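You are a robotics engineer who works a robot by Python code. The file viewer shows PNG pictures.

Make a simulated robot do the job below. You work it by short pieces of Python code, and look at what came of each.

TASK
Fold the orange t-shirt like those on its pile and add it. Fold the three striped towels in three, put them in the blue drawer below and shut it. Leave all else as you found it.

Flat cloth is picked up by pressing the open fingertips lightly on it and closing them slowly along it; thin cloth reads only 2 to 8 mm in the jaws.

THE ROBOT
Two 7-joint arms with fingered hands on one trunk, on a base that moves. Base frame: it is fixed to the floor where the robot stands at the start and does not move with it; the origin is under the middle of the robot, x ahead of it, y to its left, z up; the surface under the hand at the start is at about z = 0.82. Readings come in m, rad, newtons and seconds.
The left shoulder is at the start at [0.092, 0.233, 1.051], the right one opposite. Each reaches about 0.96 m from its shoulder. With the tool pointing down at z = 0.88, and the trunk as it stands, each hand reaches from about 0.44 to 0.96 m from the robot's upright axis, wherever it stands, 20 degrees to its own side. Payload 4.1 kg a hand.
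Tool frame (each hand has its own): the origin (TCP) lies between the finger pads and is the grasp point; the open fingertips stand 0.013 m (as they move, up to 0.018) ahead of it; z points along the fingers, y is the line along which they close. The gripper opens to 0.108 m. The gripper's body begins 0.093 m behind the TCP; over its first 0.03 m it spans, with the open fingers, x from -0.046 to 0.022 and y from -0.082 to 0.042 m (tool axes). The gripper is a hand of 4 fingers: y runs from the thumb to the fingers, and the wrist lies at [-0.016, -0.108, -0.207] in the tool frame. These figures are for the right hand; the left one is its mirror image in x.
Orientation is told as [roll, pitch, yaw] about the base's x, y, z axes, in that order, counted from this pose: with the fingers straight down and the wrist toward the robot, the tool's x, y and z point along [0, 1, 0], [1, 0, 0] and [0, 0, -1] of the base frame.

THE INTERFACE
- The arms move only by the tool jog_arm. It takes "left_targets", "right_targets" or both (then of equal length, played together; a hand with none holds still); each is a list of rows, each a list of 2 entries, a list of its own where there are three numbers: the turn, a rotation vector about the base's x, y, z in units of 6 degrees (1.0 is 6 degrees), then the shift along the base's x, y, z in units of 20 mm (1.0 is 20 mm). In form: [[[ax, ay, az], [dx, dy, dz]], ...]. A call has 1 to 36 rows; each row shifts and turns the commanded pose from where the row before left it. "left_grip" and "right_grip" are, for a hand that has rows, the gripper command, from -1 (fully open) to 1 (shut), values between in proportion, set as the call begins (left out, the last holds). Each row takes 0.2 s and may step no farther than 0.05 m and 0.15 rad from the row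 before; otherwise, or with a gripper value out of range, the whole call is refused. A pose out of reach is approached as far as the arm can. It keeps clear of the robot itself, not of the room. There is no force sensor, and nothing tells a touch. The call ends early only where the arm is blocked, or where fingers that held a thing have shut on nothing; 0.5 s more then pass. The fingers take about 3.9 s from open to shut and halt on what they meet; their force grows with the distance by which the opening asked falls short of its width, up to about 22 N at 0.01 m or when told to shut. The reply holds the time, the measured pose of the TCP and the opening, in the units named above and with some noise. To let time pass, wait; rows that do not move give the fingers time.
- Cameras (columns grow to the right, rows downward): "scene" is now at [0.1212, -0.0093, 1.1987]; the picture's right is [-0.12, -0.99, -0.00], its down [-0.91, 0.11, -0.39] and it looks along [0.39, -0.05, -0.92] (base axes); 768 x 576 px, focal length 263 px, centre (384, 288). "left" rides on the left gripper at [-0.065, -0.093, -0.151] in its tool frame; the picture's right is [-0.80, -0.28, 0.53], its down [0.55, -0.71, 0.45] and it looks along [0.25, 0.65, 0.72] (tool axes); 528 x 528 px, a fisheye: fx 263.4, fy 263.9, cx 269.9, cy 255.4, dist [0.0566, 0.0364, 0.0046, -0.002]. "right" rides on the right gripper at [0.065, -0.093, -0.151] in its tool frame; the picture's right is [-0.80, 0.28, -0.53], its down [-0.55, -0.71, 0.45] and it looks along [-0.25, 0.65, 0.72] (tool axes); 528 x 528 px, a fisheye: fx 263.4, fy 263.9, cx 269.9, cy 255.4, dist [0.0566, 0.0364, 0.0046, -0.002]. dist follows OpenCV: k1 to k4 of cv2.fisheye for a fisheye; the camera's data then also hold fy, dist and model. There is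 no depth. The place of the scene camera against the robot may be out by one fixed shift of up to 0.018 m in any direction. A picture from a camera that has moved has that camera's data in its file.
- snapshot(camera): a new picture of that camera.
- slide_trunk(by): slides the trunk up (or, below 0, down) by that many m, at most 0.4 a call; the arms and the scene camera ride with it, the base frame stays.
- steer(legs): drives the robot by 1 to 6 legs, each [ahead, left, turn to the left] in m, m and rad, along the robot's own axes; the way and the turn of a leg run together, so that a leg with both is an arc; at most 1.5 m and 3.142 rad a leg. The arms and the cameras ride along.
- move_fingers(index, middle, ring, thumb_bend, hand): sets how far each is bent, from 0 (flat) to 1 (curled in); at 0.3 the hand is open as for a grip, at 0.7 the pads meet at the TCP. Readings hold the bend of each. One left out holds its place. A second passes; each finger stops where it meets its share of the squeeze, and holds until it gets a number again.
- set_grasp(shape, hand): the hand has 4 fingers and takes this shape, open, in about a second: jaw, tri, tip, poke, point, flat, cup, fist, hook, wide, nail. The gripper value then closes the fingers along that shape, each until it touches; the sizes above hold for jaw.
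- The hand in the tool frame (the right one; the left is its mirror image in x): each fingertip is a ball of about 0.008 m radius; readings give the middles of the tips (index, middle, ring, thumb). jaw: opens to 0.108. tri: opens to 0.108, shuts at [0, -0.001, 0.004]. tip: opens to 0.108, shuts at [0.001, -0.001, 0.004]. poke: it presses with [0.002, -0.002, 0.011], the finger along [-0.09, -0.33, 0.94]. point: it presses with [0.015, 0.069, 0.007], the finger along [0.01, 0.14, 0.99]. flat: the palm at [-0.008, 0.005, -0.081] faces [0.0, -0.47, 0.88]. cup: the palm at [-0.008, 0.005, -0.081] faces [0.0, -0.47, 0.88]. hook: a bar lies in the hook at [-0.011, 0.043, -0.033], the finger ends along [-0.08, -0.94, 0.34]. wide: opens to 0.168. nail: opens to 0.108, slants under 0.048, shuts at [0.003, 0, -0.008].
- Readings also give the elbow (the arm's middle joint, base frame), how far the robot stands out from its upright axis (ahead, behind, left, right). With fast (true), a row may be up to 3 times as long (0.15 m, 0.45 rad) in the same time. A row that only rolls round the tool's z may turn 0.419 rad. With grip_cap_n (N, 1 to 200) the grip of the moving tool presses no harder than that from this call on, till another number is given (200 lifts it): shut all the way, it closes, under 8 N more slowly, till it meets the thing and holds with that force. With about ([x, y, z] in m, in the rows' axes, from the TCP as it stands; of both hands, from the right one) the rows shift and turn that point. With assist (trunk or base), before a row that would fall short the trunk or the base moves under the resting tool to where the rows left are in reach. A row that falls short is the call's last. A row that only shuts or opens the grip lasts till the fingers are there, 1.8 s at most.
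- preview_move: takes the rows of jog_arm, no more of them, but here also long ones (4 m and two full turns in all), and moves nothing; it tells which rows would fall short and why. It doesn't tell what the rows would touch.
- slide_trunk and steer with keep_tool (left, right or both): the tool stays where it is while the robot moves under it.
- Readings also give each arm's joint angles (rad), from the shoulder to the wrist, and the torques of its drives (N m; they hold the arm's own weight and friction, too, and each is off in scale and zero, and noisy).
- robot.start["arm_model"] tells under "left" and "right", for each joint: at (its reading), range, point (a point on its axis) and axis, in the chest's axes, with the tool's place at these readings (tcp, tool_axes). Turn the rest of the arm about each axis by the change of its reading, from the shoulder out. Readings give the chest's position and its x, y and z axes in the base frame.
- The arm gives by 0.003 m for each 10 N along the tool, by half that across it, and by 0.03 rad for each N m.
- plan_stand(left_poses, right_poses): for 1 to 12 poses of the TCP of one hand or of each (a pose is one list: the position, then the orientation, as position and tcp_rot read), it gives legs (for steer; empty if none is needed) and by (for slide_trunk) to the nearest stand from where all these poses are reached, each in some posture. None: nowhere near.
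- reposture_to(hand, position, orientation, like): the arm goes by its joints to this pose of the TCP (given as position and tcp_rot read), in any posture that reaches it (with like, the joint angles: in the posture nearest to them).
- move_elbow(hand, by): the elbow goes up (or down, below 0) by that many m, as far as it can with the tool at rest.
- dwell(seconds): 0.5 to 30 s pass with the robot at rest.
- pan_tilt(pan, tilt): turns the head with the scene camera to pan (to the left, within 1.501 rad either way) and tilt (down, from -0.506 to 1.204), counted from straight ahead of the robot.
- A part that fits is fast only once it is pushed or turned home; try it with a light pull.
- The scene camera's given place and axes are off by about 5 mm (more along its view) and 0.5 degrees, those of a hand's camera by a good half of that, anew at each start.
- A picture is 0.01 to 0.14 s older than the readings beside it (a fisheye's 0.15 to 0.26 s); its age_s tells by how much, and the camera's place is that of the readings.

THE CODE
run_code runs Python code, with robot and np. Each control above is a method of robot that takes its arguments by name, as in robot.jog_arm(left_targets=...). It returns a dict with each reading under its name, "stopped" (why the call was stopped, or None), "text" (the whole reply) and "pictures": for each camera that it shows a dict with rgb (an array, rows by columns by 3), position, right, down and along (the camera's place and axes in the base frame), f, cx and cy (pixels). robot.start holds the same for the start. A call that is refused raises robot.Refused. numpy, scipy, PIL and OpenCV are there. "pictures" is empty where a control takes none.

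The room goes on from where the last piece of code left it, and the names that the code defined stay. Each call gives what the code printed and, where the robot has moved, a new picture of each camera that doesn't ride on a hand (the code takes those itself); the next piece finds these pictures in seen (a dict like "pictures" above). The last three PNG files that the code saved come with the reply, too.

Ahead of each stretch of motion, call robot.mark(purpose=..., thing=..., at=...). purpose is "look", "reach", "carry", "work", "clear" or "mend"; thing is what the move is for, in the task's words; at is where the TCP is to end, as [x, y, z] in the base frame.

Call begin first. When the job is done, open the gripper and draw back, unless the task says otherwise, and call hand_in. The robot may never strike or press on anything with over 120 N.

Request:
begin()

```text
The code runs in /workdir/runs/start0.
t: 0.0
left_position: [0.5794, 0.1126, 0.988]
left_tcp_rot: [0.002, 0.002, 0.0]
left_width: 0.1078
left_shape: jaw
left_bend: [0.3, 0.3, 0.3, 0.3]
left_fingertips: [[-0.0097, 0.0602, 0.004], [0.0096, 0.0617, 0.0032], [0.0277, 0.0619, -0.0001], [0.0075, -0.061, 0.0019]]
left_joint angles: [1.466, 0.998, -0.988, 2.285, 1.194, -1.712, 1.529]
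left_joint torques: [21.71, 7.69, 5.59, -0.07, -1.42, 0.12, -0.24]
left_elbow: [0.402, 0.454, 1.104]
right_position: [0.5502, -0.3896, 1.0232]
right_tcp_rot: [0.0, 0.002, 0.002]
right_width: 0.108
right_shape: jaw
right_bend: [0.3, 0.3, 0.3, 0.3]
right_fingertips: [[0.009, 0.0612, 0.0037], [-0.0098, 0.0618, 0.0041], [-0.028, 0.062, 0.0002], [-0.0071, -0.0612, 0.0019]]
right_joint angles: [0.993, 1.621, -0.48, 1.833, -1.613, 1.41, -2.615]
right_joint torques: [15.74, 12.59, 9.64, -1.08, 0.58, -0.49, 0.08]
right_elbow: [0.194, -0.598, 1.116]
trunk travel left (down, up): [-0.539, 0.401]
robot x, y, heading: [0.0016, 0.0007, -0.002]
stands out: [0.66, 0.29, 0.52, 0.67]
chest position: [0.0038, -0.0011, 1.0323]
chest axes: [[1.0, 0.0001, -0.0037], [0.0, 1.0, 0.0011], [0.0037, -0.0011, 1.0]]
head pan, tilt: [-0.12, 1.162]
at 0 s; pictures: scene
```

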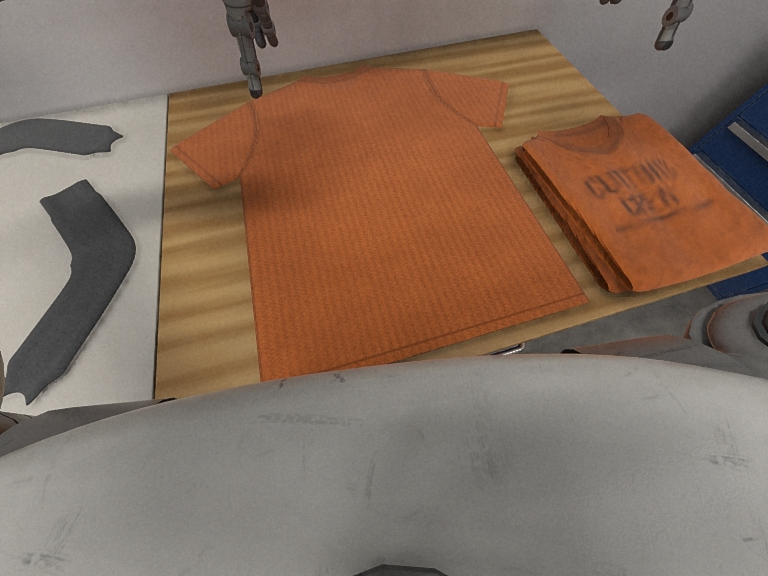

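```python
from PIL import Image
import json
print(robot.start.keys())
print({k:v for k,v in robot.start['pictures']['scene'].items() if k!='rgb'})
print(json.dumps(robot.start['arm_model'],default=lambda o:o.tolist()))
for c in ['left','right','scene']:
    r=robot.snapshot(camera=c)
    p=r['pictures'][c]
    print(c,{k:v for k,v in p.items() if k!='rgb'})
    im=Image.fromarray(p['rgb'])
    im=im.resize((im.width*2,im.height*2),Image.LANCZOS)
    im.save(f'{c}.png')
print([m for m in dir(robot) if not m.startswith('_')])
```

```text
dict_keys(['stopped', 'text', 't', 'left_position', 'left_tcp_rot', 'left_width', 'left_shape', 'left_bend', 'left_fingertips', 'left_joint angles', 'left_joint torques', 'left_elbow', 'right_position', 'right_tcp_rot', 'right_width', 'right_shape', 'right_bend', 'right_fingertips', 'right_joint angles', 'right_joint torques', 'right_elbow', 'trunk travel left (down, up)', 'robot x, y, heading', 'stands out', 'chest position', 'chest axes', 'head pan, tilt', 'pictures', 'arm_model'])
{'position': array([ 0.1212, -0.0093,  1.1987]), 'right': array([-1.194e-01, -9.928e-01, -6.000e-04]), 'down': array([-0.9128,  0.11  , -0.3934]), 'along': array([ 0.3906, -0.0464, -0.9194]), 'f': 262.8, 'cx': 384.0, 'cy': 288.0, 'age_s': 0.036}
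{"left": {"at": [1.46695, 0.99868, -0.98768, 2.28394, 1.19363, -1.71217, 1.52821], "range": [[-1.15192, 2.96706], [-0.40143, 2.56563], [-2.56563, 2.56563], [0.03491, 2.51327], [-2.86234, 2.86234], [-2.00713, 2.00713], [-3.00197, 3.00197]], "point": [[0.0662, 0.1668, 0.0004], [0.0878, 0.2346, 0.019], [0.1752, 0.3079, 0.0324], [0.3978, 0.4551, 0.0725], [0.4227, 0.3502, 0.0958], [0.4629, 0.1311, 0.1664], [0.4962, 0.131, 0.1226]], "axis": [[0.0011, -0.9557, -0.2945], [0.1002, -0.2929, 0.9509], [-0.7611, -0.6381, -0.1163], [0.2692, -0.1475, -0.9517], [0.0516, 0.989, -0.1387], [-0.795, -0.0434, -0.6051], [-0.6057, 0.0007, 0.7957]], "slides": [false, false, false, false, false, false, false], "tcp": [0.5721, 0.1147, -0.0401], "tool_axes": [[-0.0002, 1.0, -0.0011], [1.0, 0.0002, 0.0048], [0.0048, -0.0011, -1.0]]}, "right": {"at": [0.99239, 1.62176, -0.47927, 1.83294, -1.61268, 1.40953, -2.61503], "range": [[-1.15192, 2.96706], [-0.40143, 2.56563], [-2.56563, 2.56563], [0.03491, 2.51327], [-2.86234, 2.86234], [-2.00713, 2.00713], [-3.00197, 3.00197]], "point": [[0.0662, -0.1646, 0.0007], [0.0844, -0.2352, 0.0103], [0.108, -0.3461, 0.0286], [0.1902, -0.5968, 0.0854], [0.2854, -0.5716, 0.135], [0.4332, -0.4035, 0.2024], [0.4666, -0.4035, 0.1587]], "axis": [[-0.0011, -0.955, 0.2965], [-0.5437, -0.2483, -0.8017], [0.2058, -0.9655, 0.1594], [-0.4713, 0.045, 0.8808], [0.775, 0.4978, 0.3893], [-0.4009, 0.8635, -0.3061], [0.6066, -0.0002, -0.795]], "slides": [false, false, false, false, false, false, false], "tcp": [0.5427, -0.3874, -0.0039], "tool_axes": [[-0.0015, 1.0, -0.0014], [1.0, 0.0015, 0.006], [0.006, -0.0014, -1.0]]}}
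left {'position': array([0.4855, 0.0475, 1.1392]), 'right': array([-0.284, -0.797, -0.533]), 'down': array([-0.706 ,  0.5499, -0.4462]), 'along': array([ 0.6488,  0.2496, -0.7189]), 'f': 263.4, 'cx': 269.9, 'cy': 255.4, 'fy': 263.9, 'dist': array([ 0.0566,  0.0364,  0.0046, -0.002 ]), 'model': 'fisheye', 'age_s': 0.257}
right {'position': array([ 0.4561, -0.3245,  1.1738]), 'right': array([ 0.2837, -0.798 ,  0.5316]), 'down': array([-0.7053, -0.5493, -0.4481]), 'along': array([ 0.6497, -0.2478, -0.7187]), 'f': 263.4, 'cx': 269.9, 'cy': 255.4, 'fy': 263.9, 'dist': array([ 0.0566,  0.0364,  0.0046, -0.002 ]), 'model': 'fisheye', 'age_s': 0.192}
scene {'position': array([ 0.1212, -0.0093,  1.1987]), 'right': array([-1.194e-01, -9.928e-01, -6.000e-04]), 'down': array([-0.9128,  0.11  , -0.3934]), 'along': array([ 0.3906, -0.0464, -0.9194]), 'f': 262.8, 'cx': 384.0, 'cy': 288.0, 'age_s': 0.036}
['Refused', 'start']
at 0 s; pictures: left.png, right.png, scene.png
```

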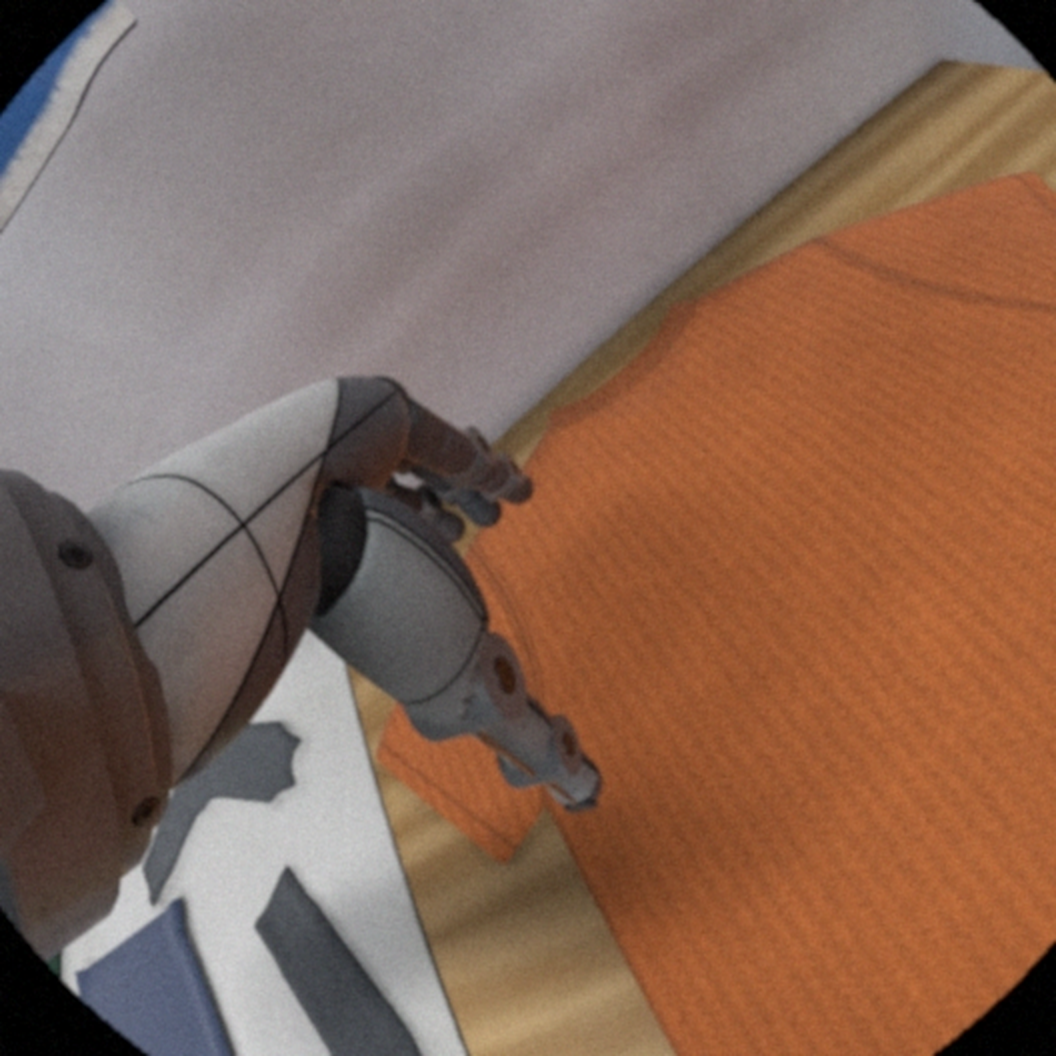

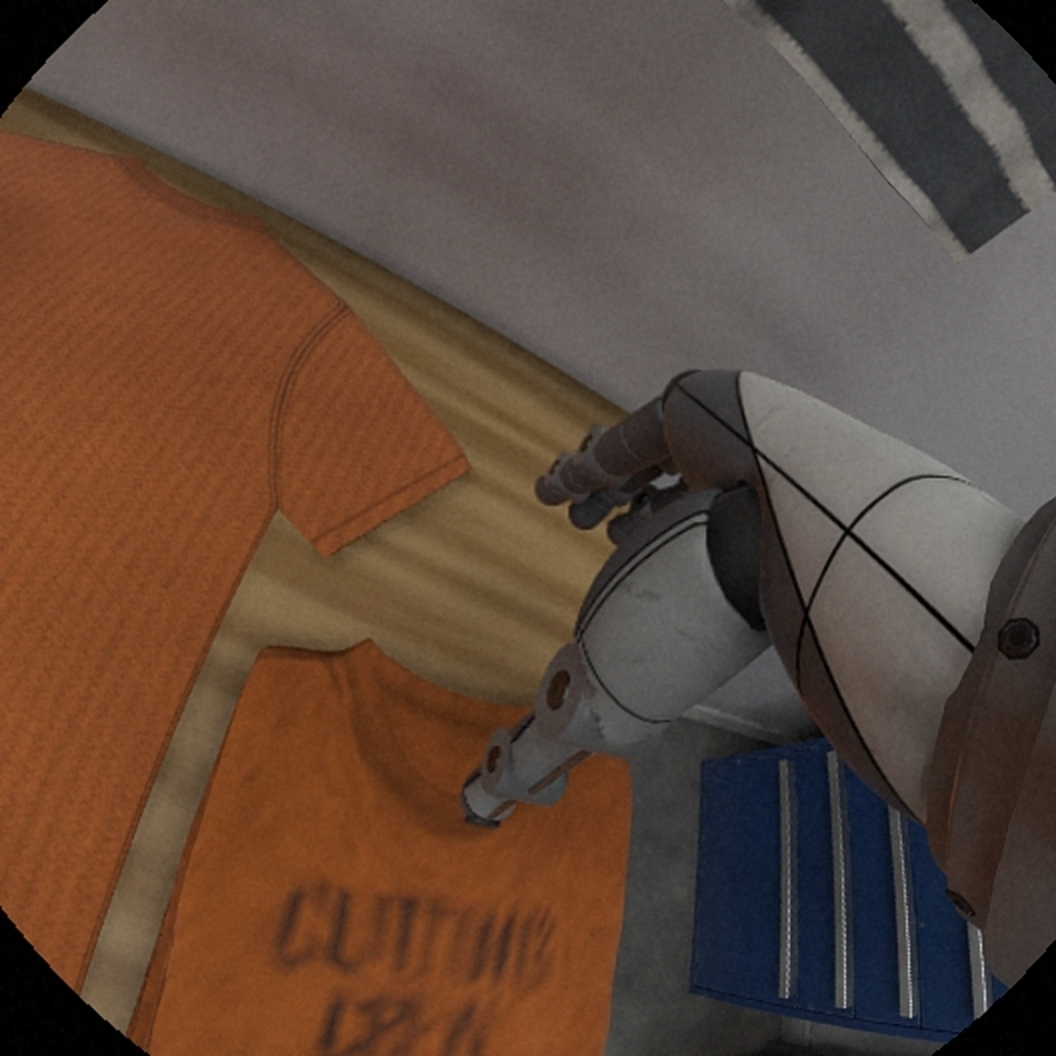

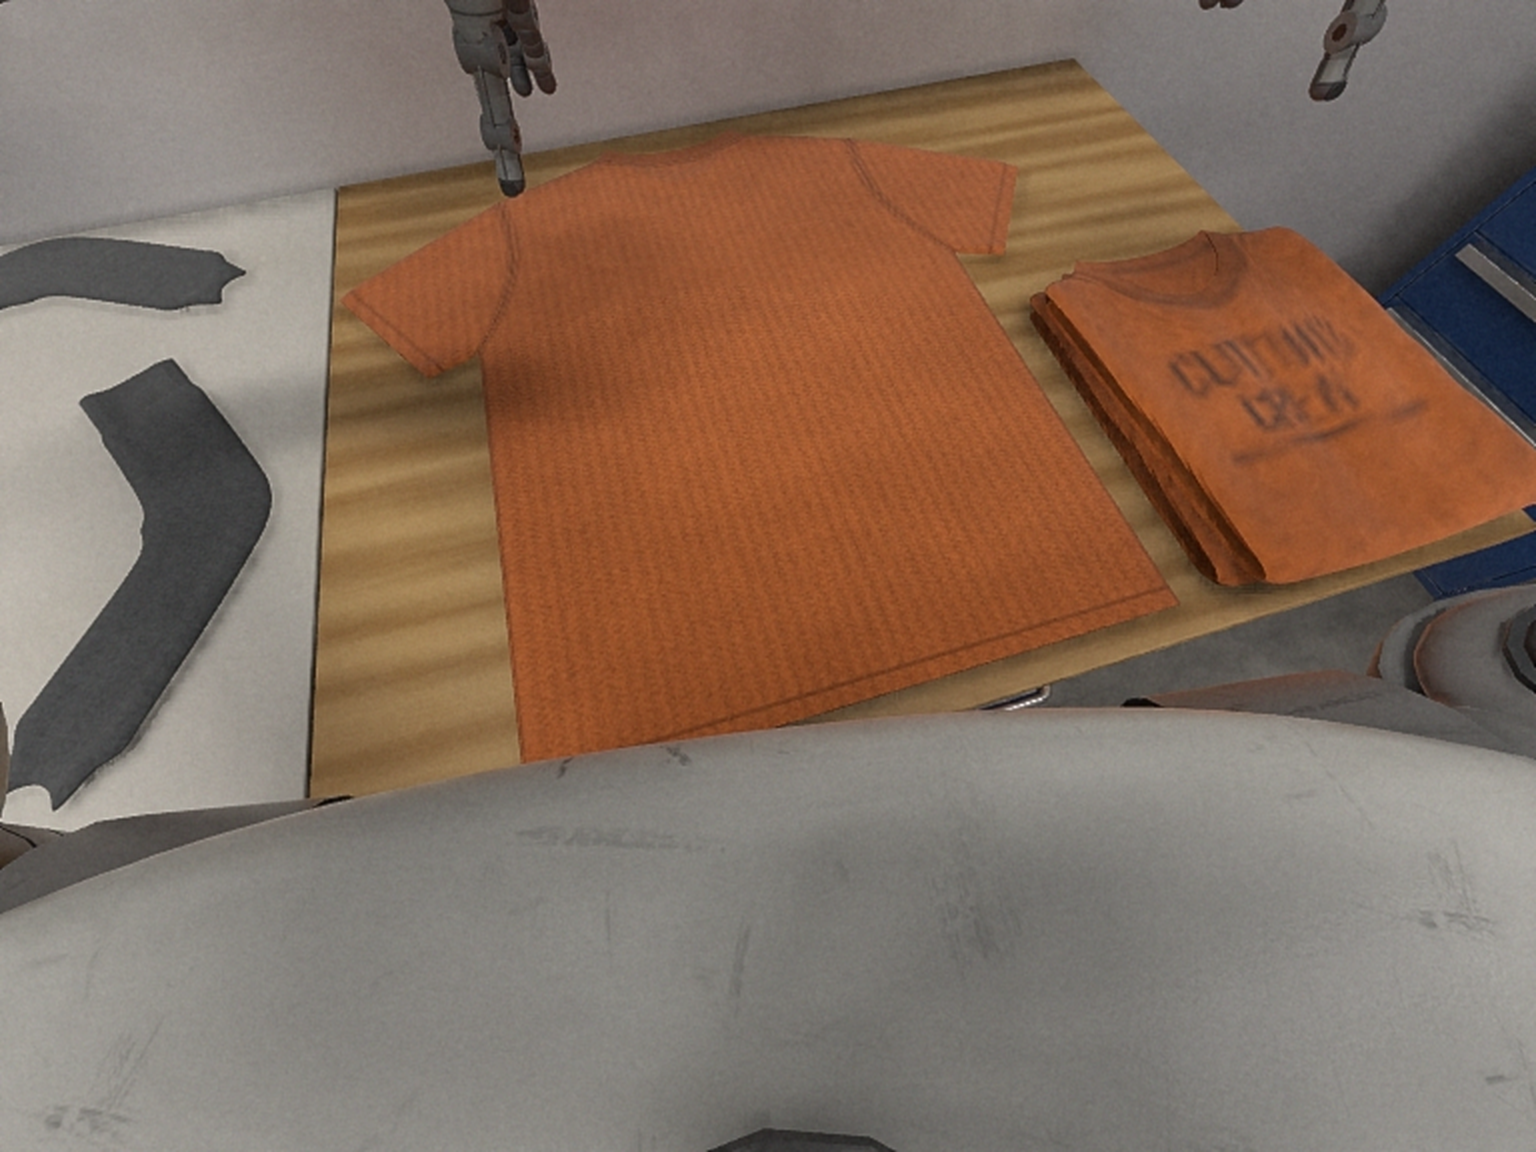

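```python
import cv2
from PIL import Image, ImageDraw
from scipy.spatial.transform import Rotation as Rot
np.set_printoptions(precision=4,suppress=True)
def proj(p,P):
    P=np.asarray(P,float); d=P-np.asarray(p['position'])
    x=d@np.asarray(p['right']); y=d@np.asarray(p['down']); z=d@np.asarray(p['along'])
    if p.get('model')=='fisheye':
        r=np.hypot(x,y); th=np.arctan2(r,z); k=p['dist']
        td=th*(1+k[0]*th**2+k[1]*th**4+k[2]*th**6+k[3]*th**8)
        s=td/np.maximum(r,1e-9)
        u=p['cx']+p['f']*x*s; v=p['cy']+p['fy']*y*s
        bad=th>1.35
    else:
        u=p['cx']+p['f']*x/z; v=p['cy']+p['f']*y/z; bad=z<0.01
    u=np.where(bad,-1e4,u); v=np.where(bad,-1e4,v)
    return np.stack([u,v],-1)
def ray(p,u,v):
    if p.get('model')=='fisheye':
        a=(u-p['cx'])/p['f']; b=(v-p['cy'])/p['fy']; td=np.hypot(a,b); k=p['dist']; th=td
        for _ in range(30):
            th=th-(th*(1+k[0]*th**2+k[1]*th**4+k[2]*th**6+k[3]*th**8)-td)/(1+3*k[0]*th**2+5*k[1]*th**4+7*k[2]*th**6+9*k[3]*th**8)
        x,y,z=np.sin(th)*a/max(td,1e-9),np.sin(th)*b/max(td,1e-9),np.cos(th)
    else:
        x,y,z=(u-p['cx'])/p['f'],(v-p['cy'])/p['f'],1
    d=x*np.asarray(p['right'])+y*np.asarray(p['down'])+z*np.asarray(p['along'])
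    return d/np.linalg.norm(d)
def bp(p,u,v,z):
    d=ray(p,u,v); o=np.asarray(p['position']); return o+d*(z-o[2])/d[2]
def tri(obs):
    A=np.zeros((3,3)); b=np.zeros(3)
    for p,u,v in obs:
        d=ray(p,u,v); M=np.eye(3)-np.outer(d,d); A+=M; b+=M@np.asarray(p['position'])
    X=np.linalg.solve(A,b)
    return X,[np.round(proj(p,X)-[u,v],1).tolist() for p,u,v in obs]
def top(p,x0,x1,y0,y1,z,name=None,res=0.001,grid=0.05,gain=1.0):
    xs=np.arange(x1,x0,-res); ys=np.arange(y1,y0,-res)
    X,Y=np.meshgrid(xs,ys,indexing='ij'); uv=proj(p,np.stack([X,Y,np.full_like(X,z)],-1)).astype(np.float32)
    im=cv2.remap(np.ascontiguousarray(p['rgb']),uv[...,0],uv[...,1],cv2.INTER_CUBIC)
    im=np.clip(im.astype(float)*gain,0,255).astype(np.uint8)
    I=Image.fromarray(im); D=ImageDraw.Draw(I,'RGBA')
    if grid:
        for x in np.arange(np.ceil(x0/grid)*grid,x1,grid):
            r=(x1-x)/res; D.line([(0,r),(I.width,r)],fill=(0,255,255,60)); D.text((2,r-11),f'{x:.2f}',fill=(255,255,0,255))
        for y in np.arange(np.ceil(y0/grid)*grid,y1,grid):
            c=(y1-y)/res; D.line([(c,0),(c,I.height)],fill=(0,255,255,60)); D.text((c+2,2),f'{y:.2f}',fill=(255,255,0,255))
    if name: I.save(name)
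    return I
def snap(c):
    return robot.snapshot(camera=c)['pictures'][c]
def snapavg(c,n=4):
    ps=[snap(c) for _ in range(n)]
    p=dict(ps[-1]); p['rgb']=np.mean([q['rgb'] for q in ps],0).astype(np.uint8); return p
def big(p,name,s=2,box=None,gain=1.0):
    im=Image.fromarray(np.clip(p['rgb'].astype(float)*gain,0,255).astype(np.uint8))
    if box: im=im.crop(box)
    im.resize((int(im.width*s),int(im.height*s)),Image.LANCZOS).save(name)
S0=snapavg('scene');L0=snapavg('left');R0=snapavg('right')
print('rsleeve far',tri([(S0,1019/2,166/2),(R0,470/2,467/2),(L0,1030/2,173/2)]))
print('rsleeve near',tri([(S0,1004/2,254/2),(R0,326/2,556/2)]))
print('lsleeve near',tri([(S0,428/2,378/2),(L0,509/2,861/2)]))
print('lsleeve far',tri([(S0,342/2,299/2),(L0,377/2,757/2)]))
print('pile corner',tri([(S0,1048/2,285/2),(R0,262/2,648/2)]))
print('pile collar',tri([(S0,1078/2,263/2),(R0,370/2,640/2)]))
print('table corner',tri([(S0,1075/2,58/2),(L0,943/2,60/2)]))
top(S0,0.15,0.85,-0.75,0.55,0.82,'t1.png');top(R0,0.15,0.85,-0.75,0.55,0.82,'t2.png');top(L0,0.15,0.85,-0.75,0.55,0.82,'t3.png')
```

```text
rsleeve far (array([ 0.7699, -0.3746,  0.8204]), [[-4.2, -0.5], [2.1, 2.1], [2.7, -0.6]])
rsleeve near (array([ 0.6153, -0.3127,  0.8286]), [[-1.6, -1.6], [0.5, 3.3]])
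lsleeve near (array([0.529 , 0.2721, 0.8133]), [[-2.1, -0.6], [2.4, -0.7]])
lsleeve far (array([0.6439, 0.3725, 0.8191]), [[-3.6, -1.8], [3.4, -0.3]])
pile corner (array([ 0.5282, -0.3129,  0.8603]), [[-2.7, -2.0], [1.1, 5.3]])
pile collar (array([ 0.5733, -0.3672,  0.8441]), [[-2.4, -1.7], [1.1, 4.3]])
table corner (array([ 1.0354, -0.5592,  0.7985]), [[-0.5, 0.8], [-0.0, -0.7]])
at 0 s; pictures: t1.png, t2.png, t3.png
```

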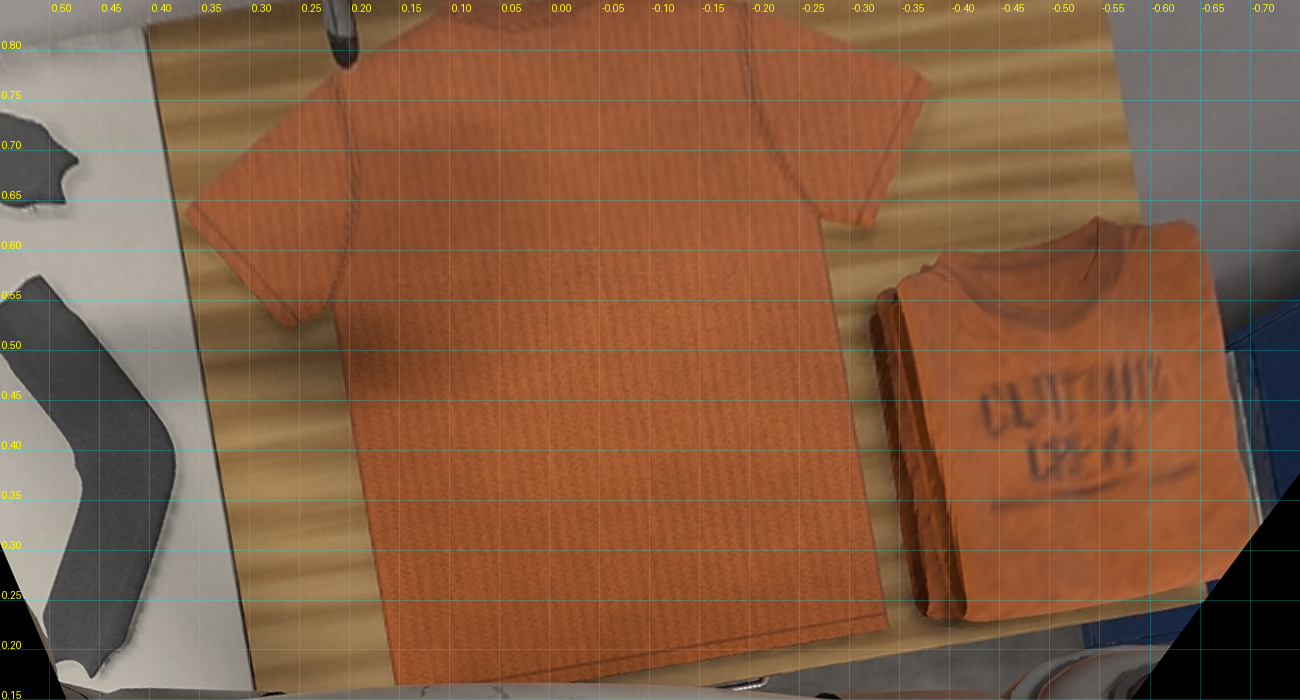

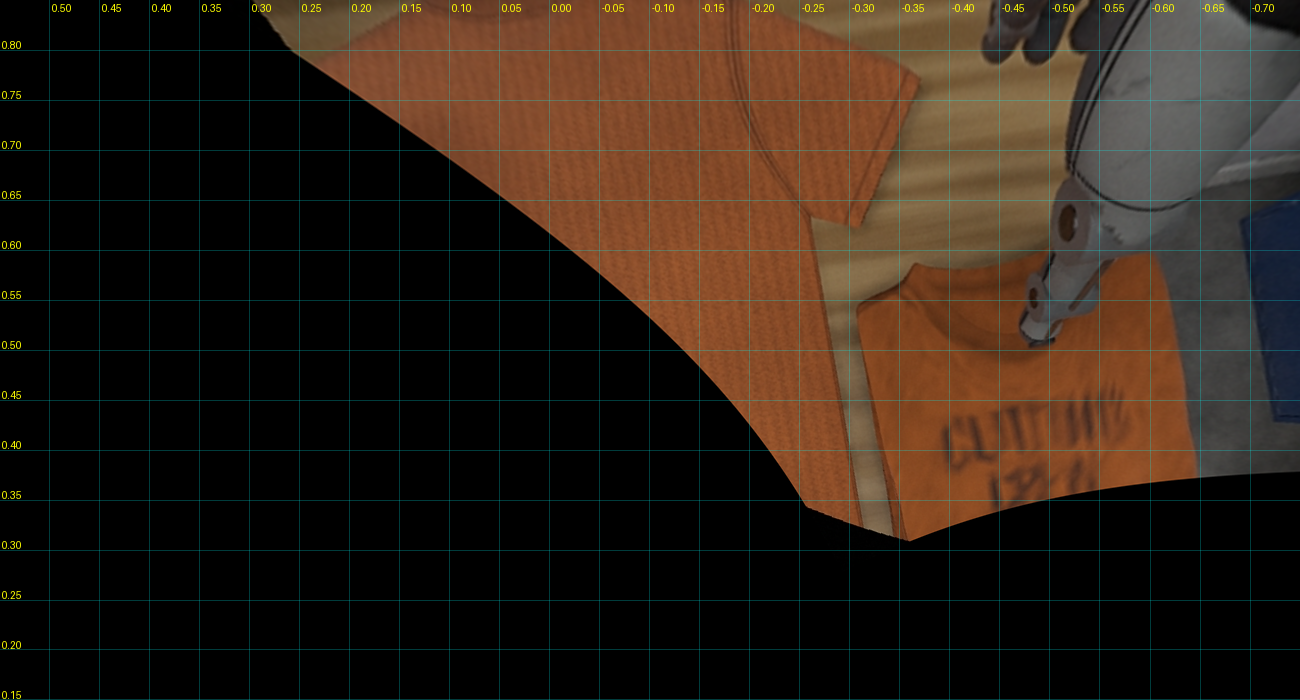

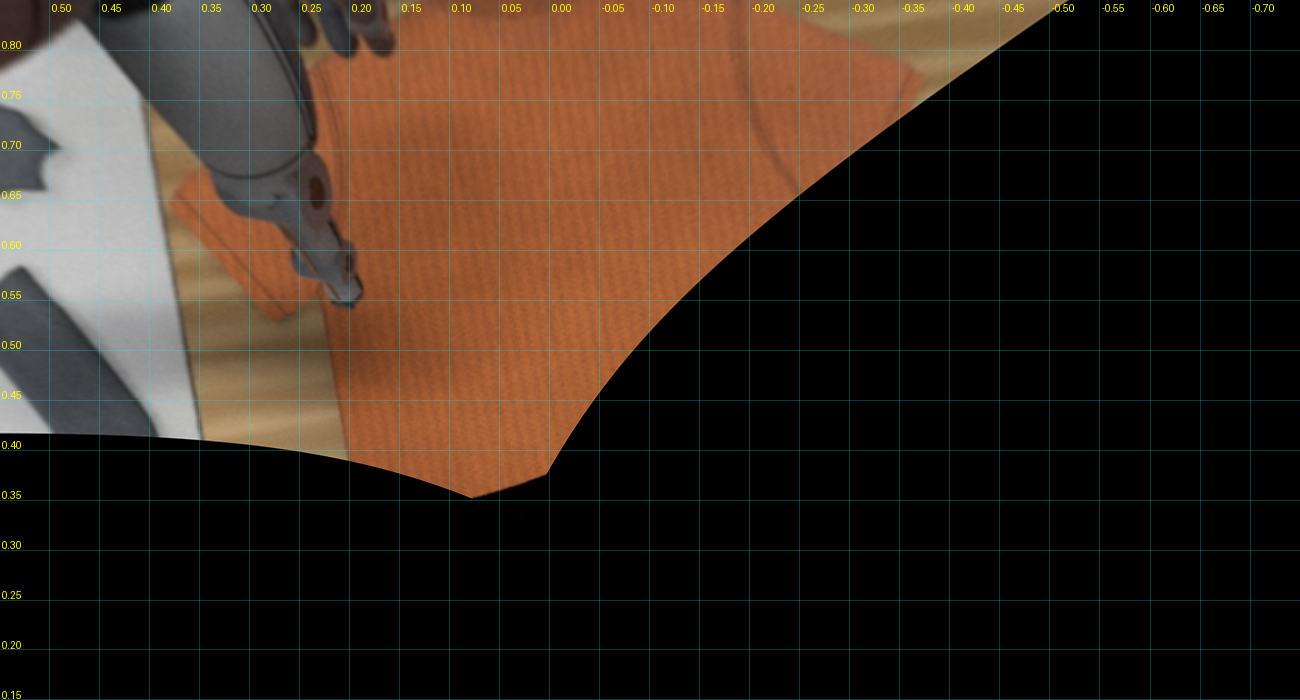

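```python
robot.mark(purpose='look',thing='striped towels and blue drawer',at=[0.5794,0.1126,0.988])
r=robot.pan_tilt(pan=1.3,tilt=0.7)
print(r['text'])
S1=snapavg('scene');big(S1,'a.png')
```

```text
t: 1.9
left_position: [0.5796, 0.1127, 0.9882]
left_tcp_rot: [0.002, 0.004, 0.0]
left_width: 0.1078
left_shape: jaw
left_bend: [0.3, 0.3, 0.3, 0.3]
left_fingertips: [[-0.0097, 0.0602, 0.004], [0.0096, 0.0617, 0.0032], [0.0277, 0.0619, -0.0001], [0.0075, -0.061, 0.0019]]
left_joint angles: [1.468, 0.998, -0.988, 2.283, 1.196, -1.712, 1.527]
left_joint torques: [21.53, 7.52, 5.33, -0.04, -1.42, 0.06, -0.27]
left_elbow: [0.402, 0.454, 1.104]
right_position: [0.5505, -0.3895, 1.023]
right_tcp_rot: [0.002, 0.002, 0.002]
right_width: 0.108
right_shape: jaw
right_bend: [0.3, 0.3, 0.3, 0.3]
right_fingertips: [[0.009, 0.0612, 0.0037], [-0.0098, 0.0618, 0.0041], [-0.028, 0.062, 0.0002], [-0.0071, -0.0612, 0.0019]]
right_joint angles: [0.993, 1.62, -0.48, 1.831, -1.613, 1.41, -2.615]
right_joint torques: [15.56, 11.96, 9.53, -1.46, 0.63, -0.48, 0.04]
right_elbow: [0.195, -0.598, 1.116]
trunk travel left (down, up): [-0.539, 0.401]
robot x, y, heading: [0.0016, 0.0007, -0.002]
stands out: [0.66, 0.29, 0.52, 0.67]
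chest position: [0.0038, -0.0011, 1.0323]
chest axes: [[1.0, 0.0, -0.0036], [0.0, 1.0, 0.001], [0.0036, -0.001, 1.0]]
head pan, tilt: [1.3, 0.702]
at 2 s; pictures: scene, a.png
```

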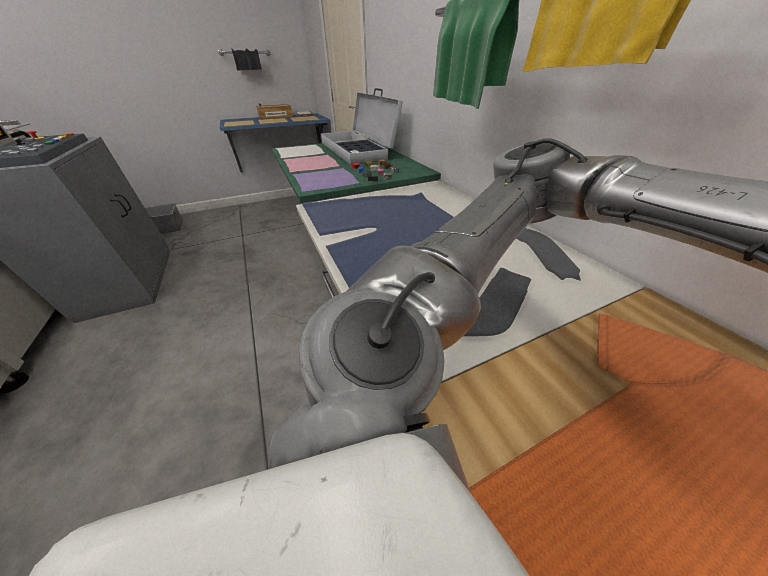

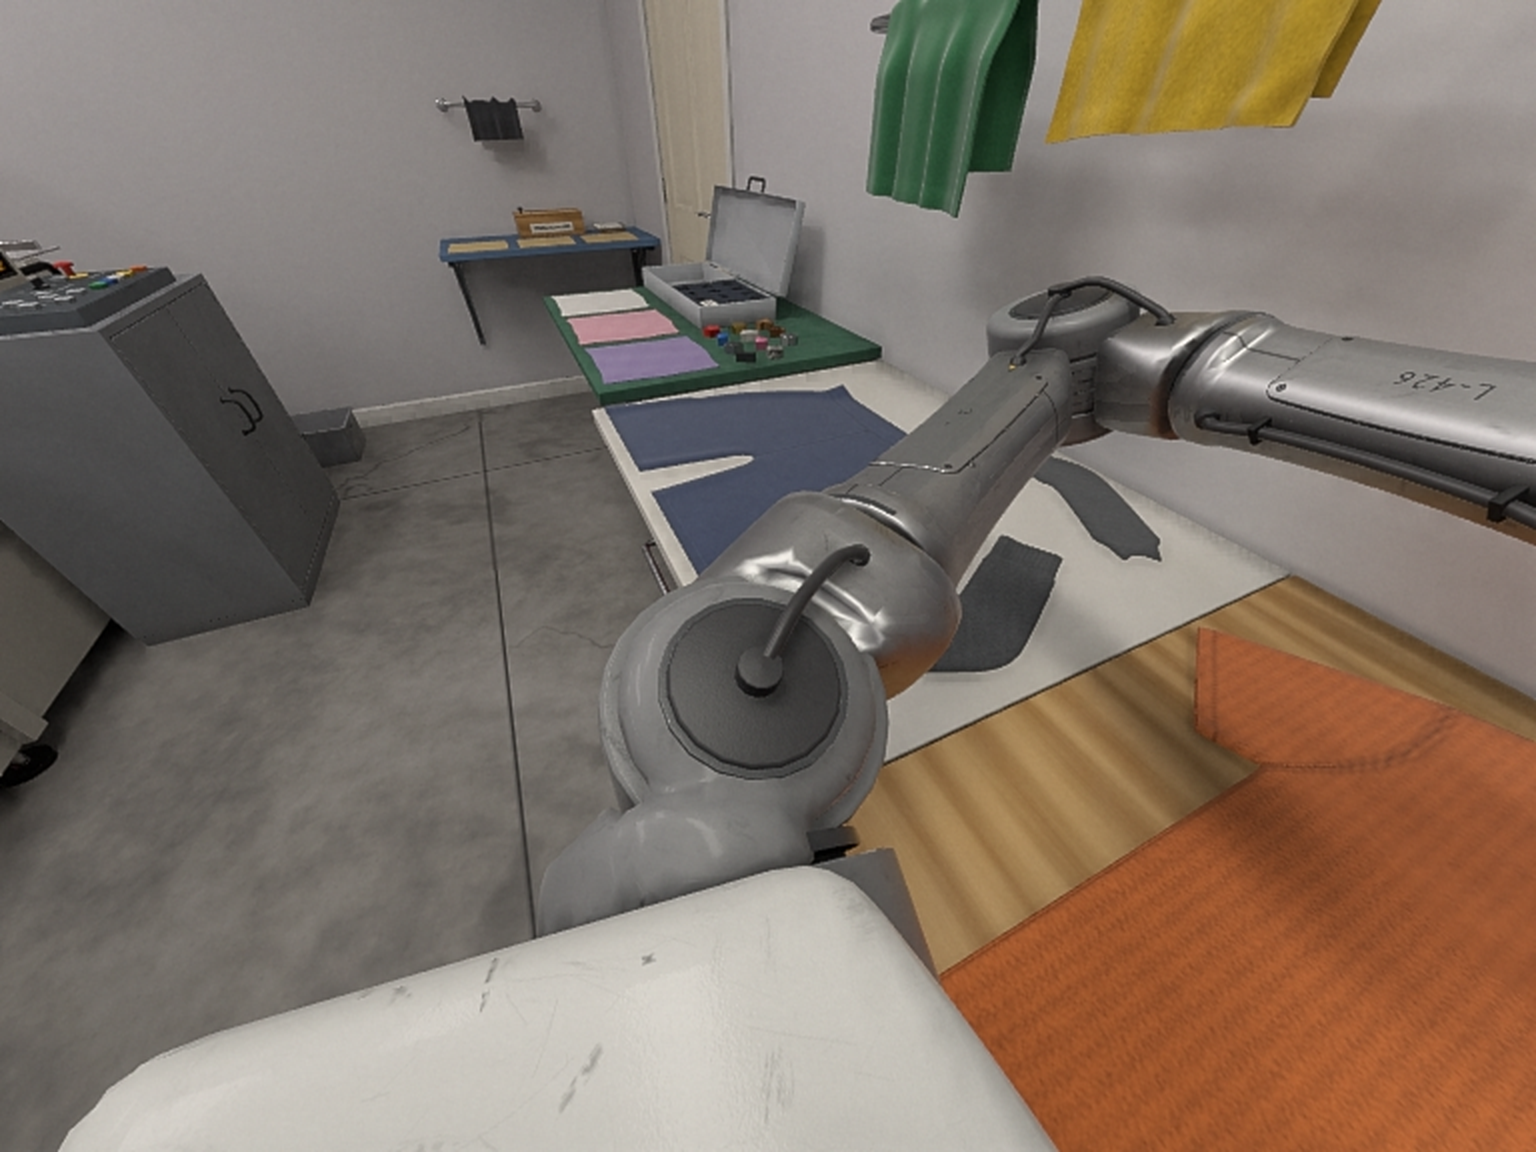

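```python
r=robot.pan_tilt(pan=-1.5,tilt=0.6)
S2=snapavg('scene');big(S2,'a.png')
```

```text
at 5 s; pictures: scene, a.png
```

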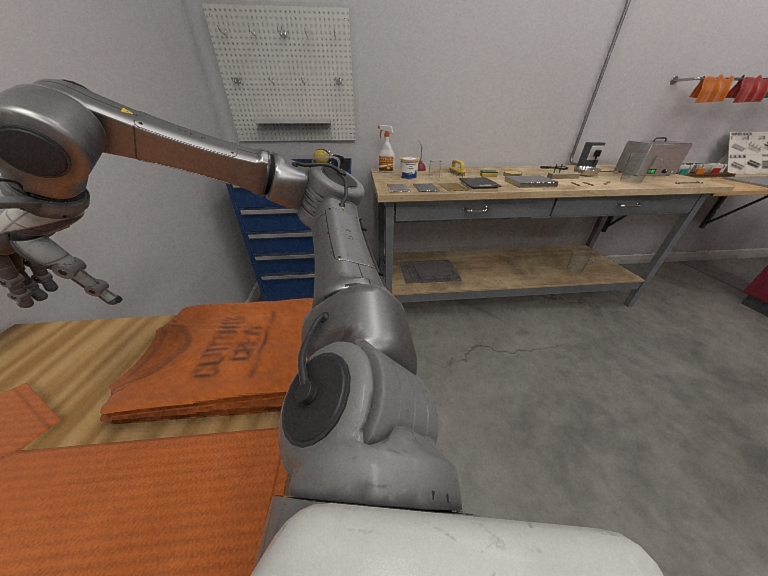

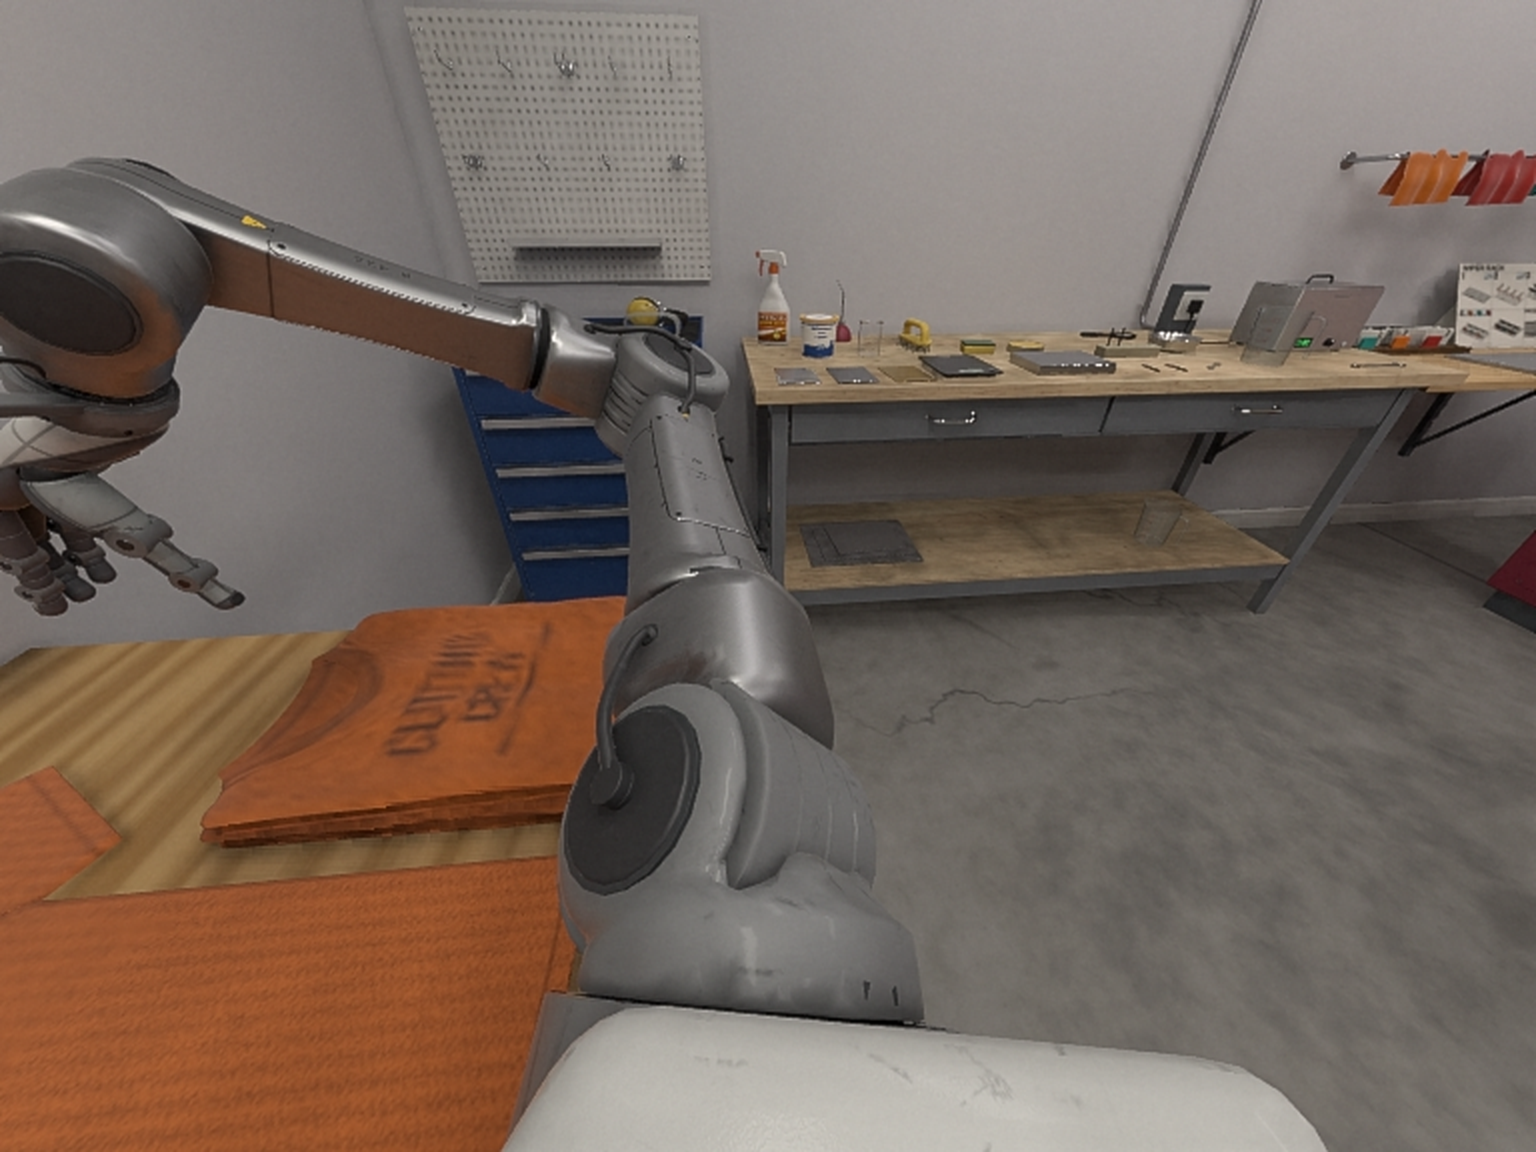

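```python
big(S0,'a.png',s=4,box=(470,60,768,330),gain=1.2)
big(S0,'b.png',s=4,box=(150,40,470,260),gain=1.2)
big(S1,'c.png',s=6,box=(200,80,420,220),gain=1.2)
```

```text
at 5 s; pictures: a.png, b.png, c.png
```

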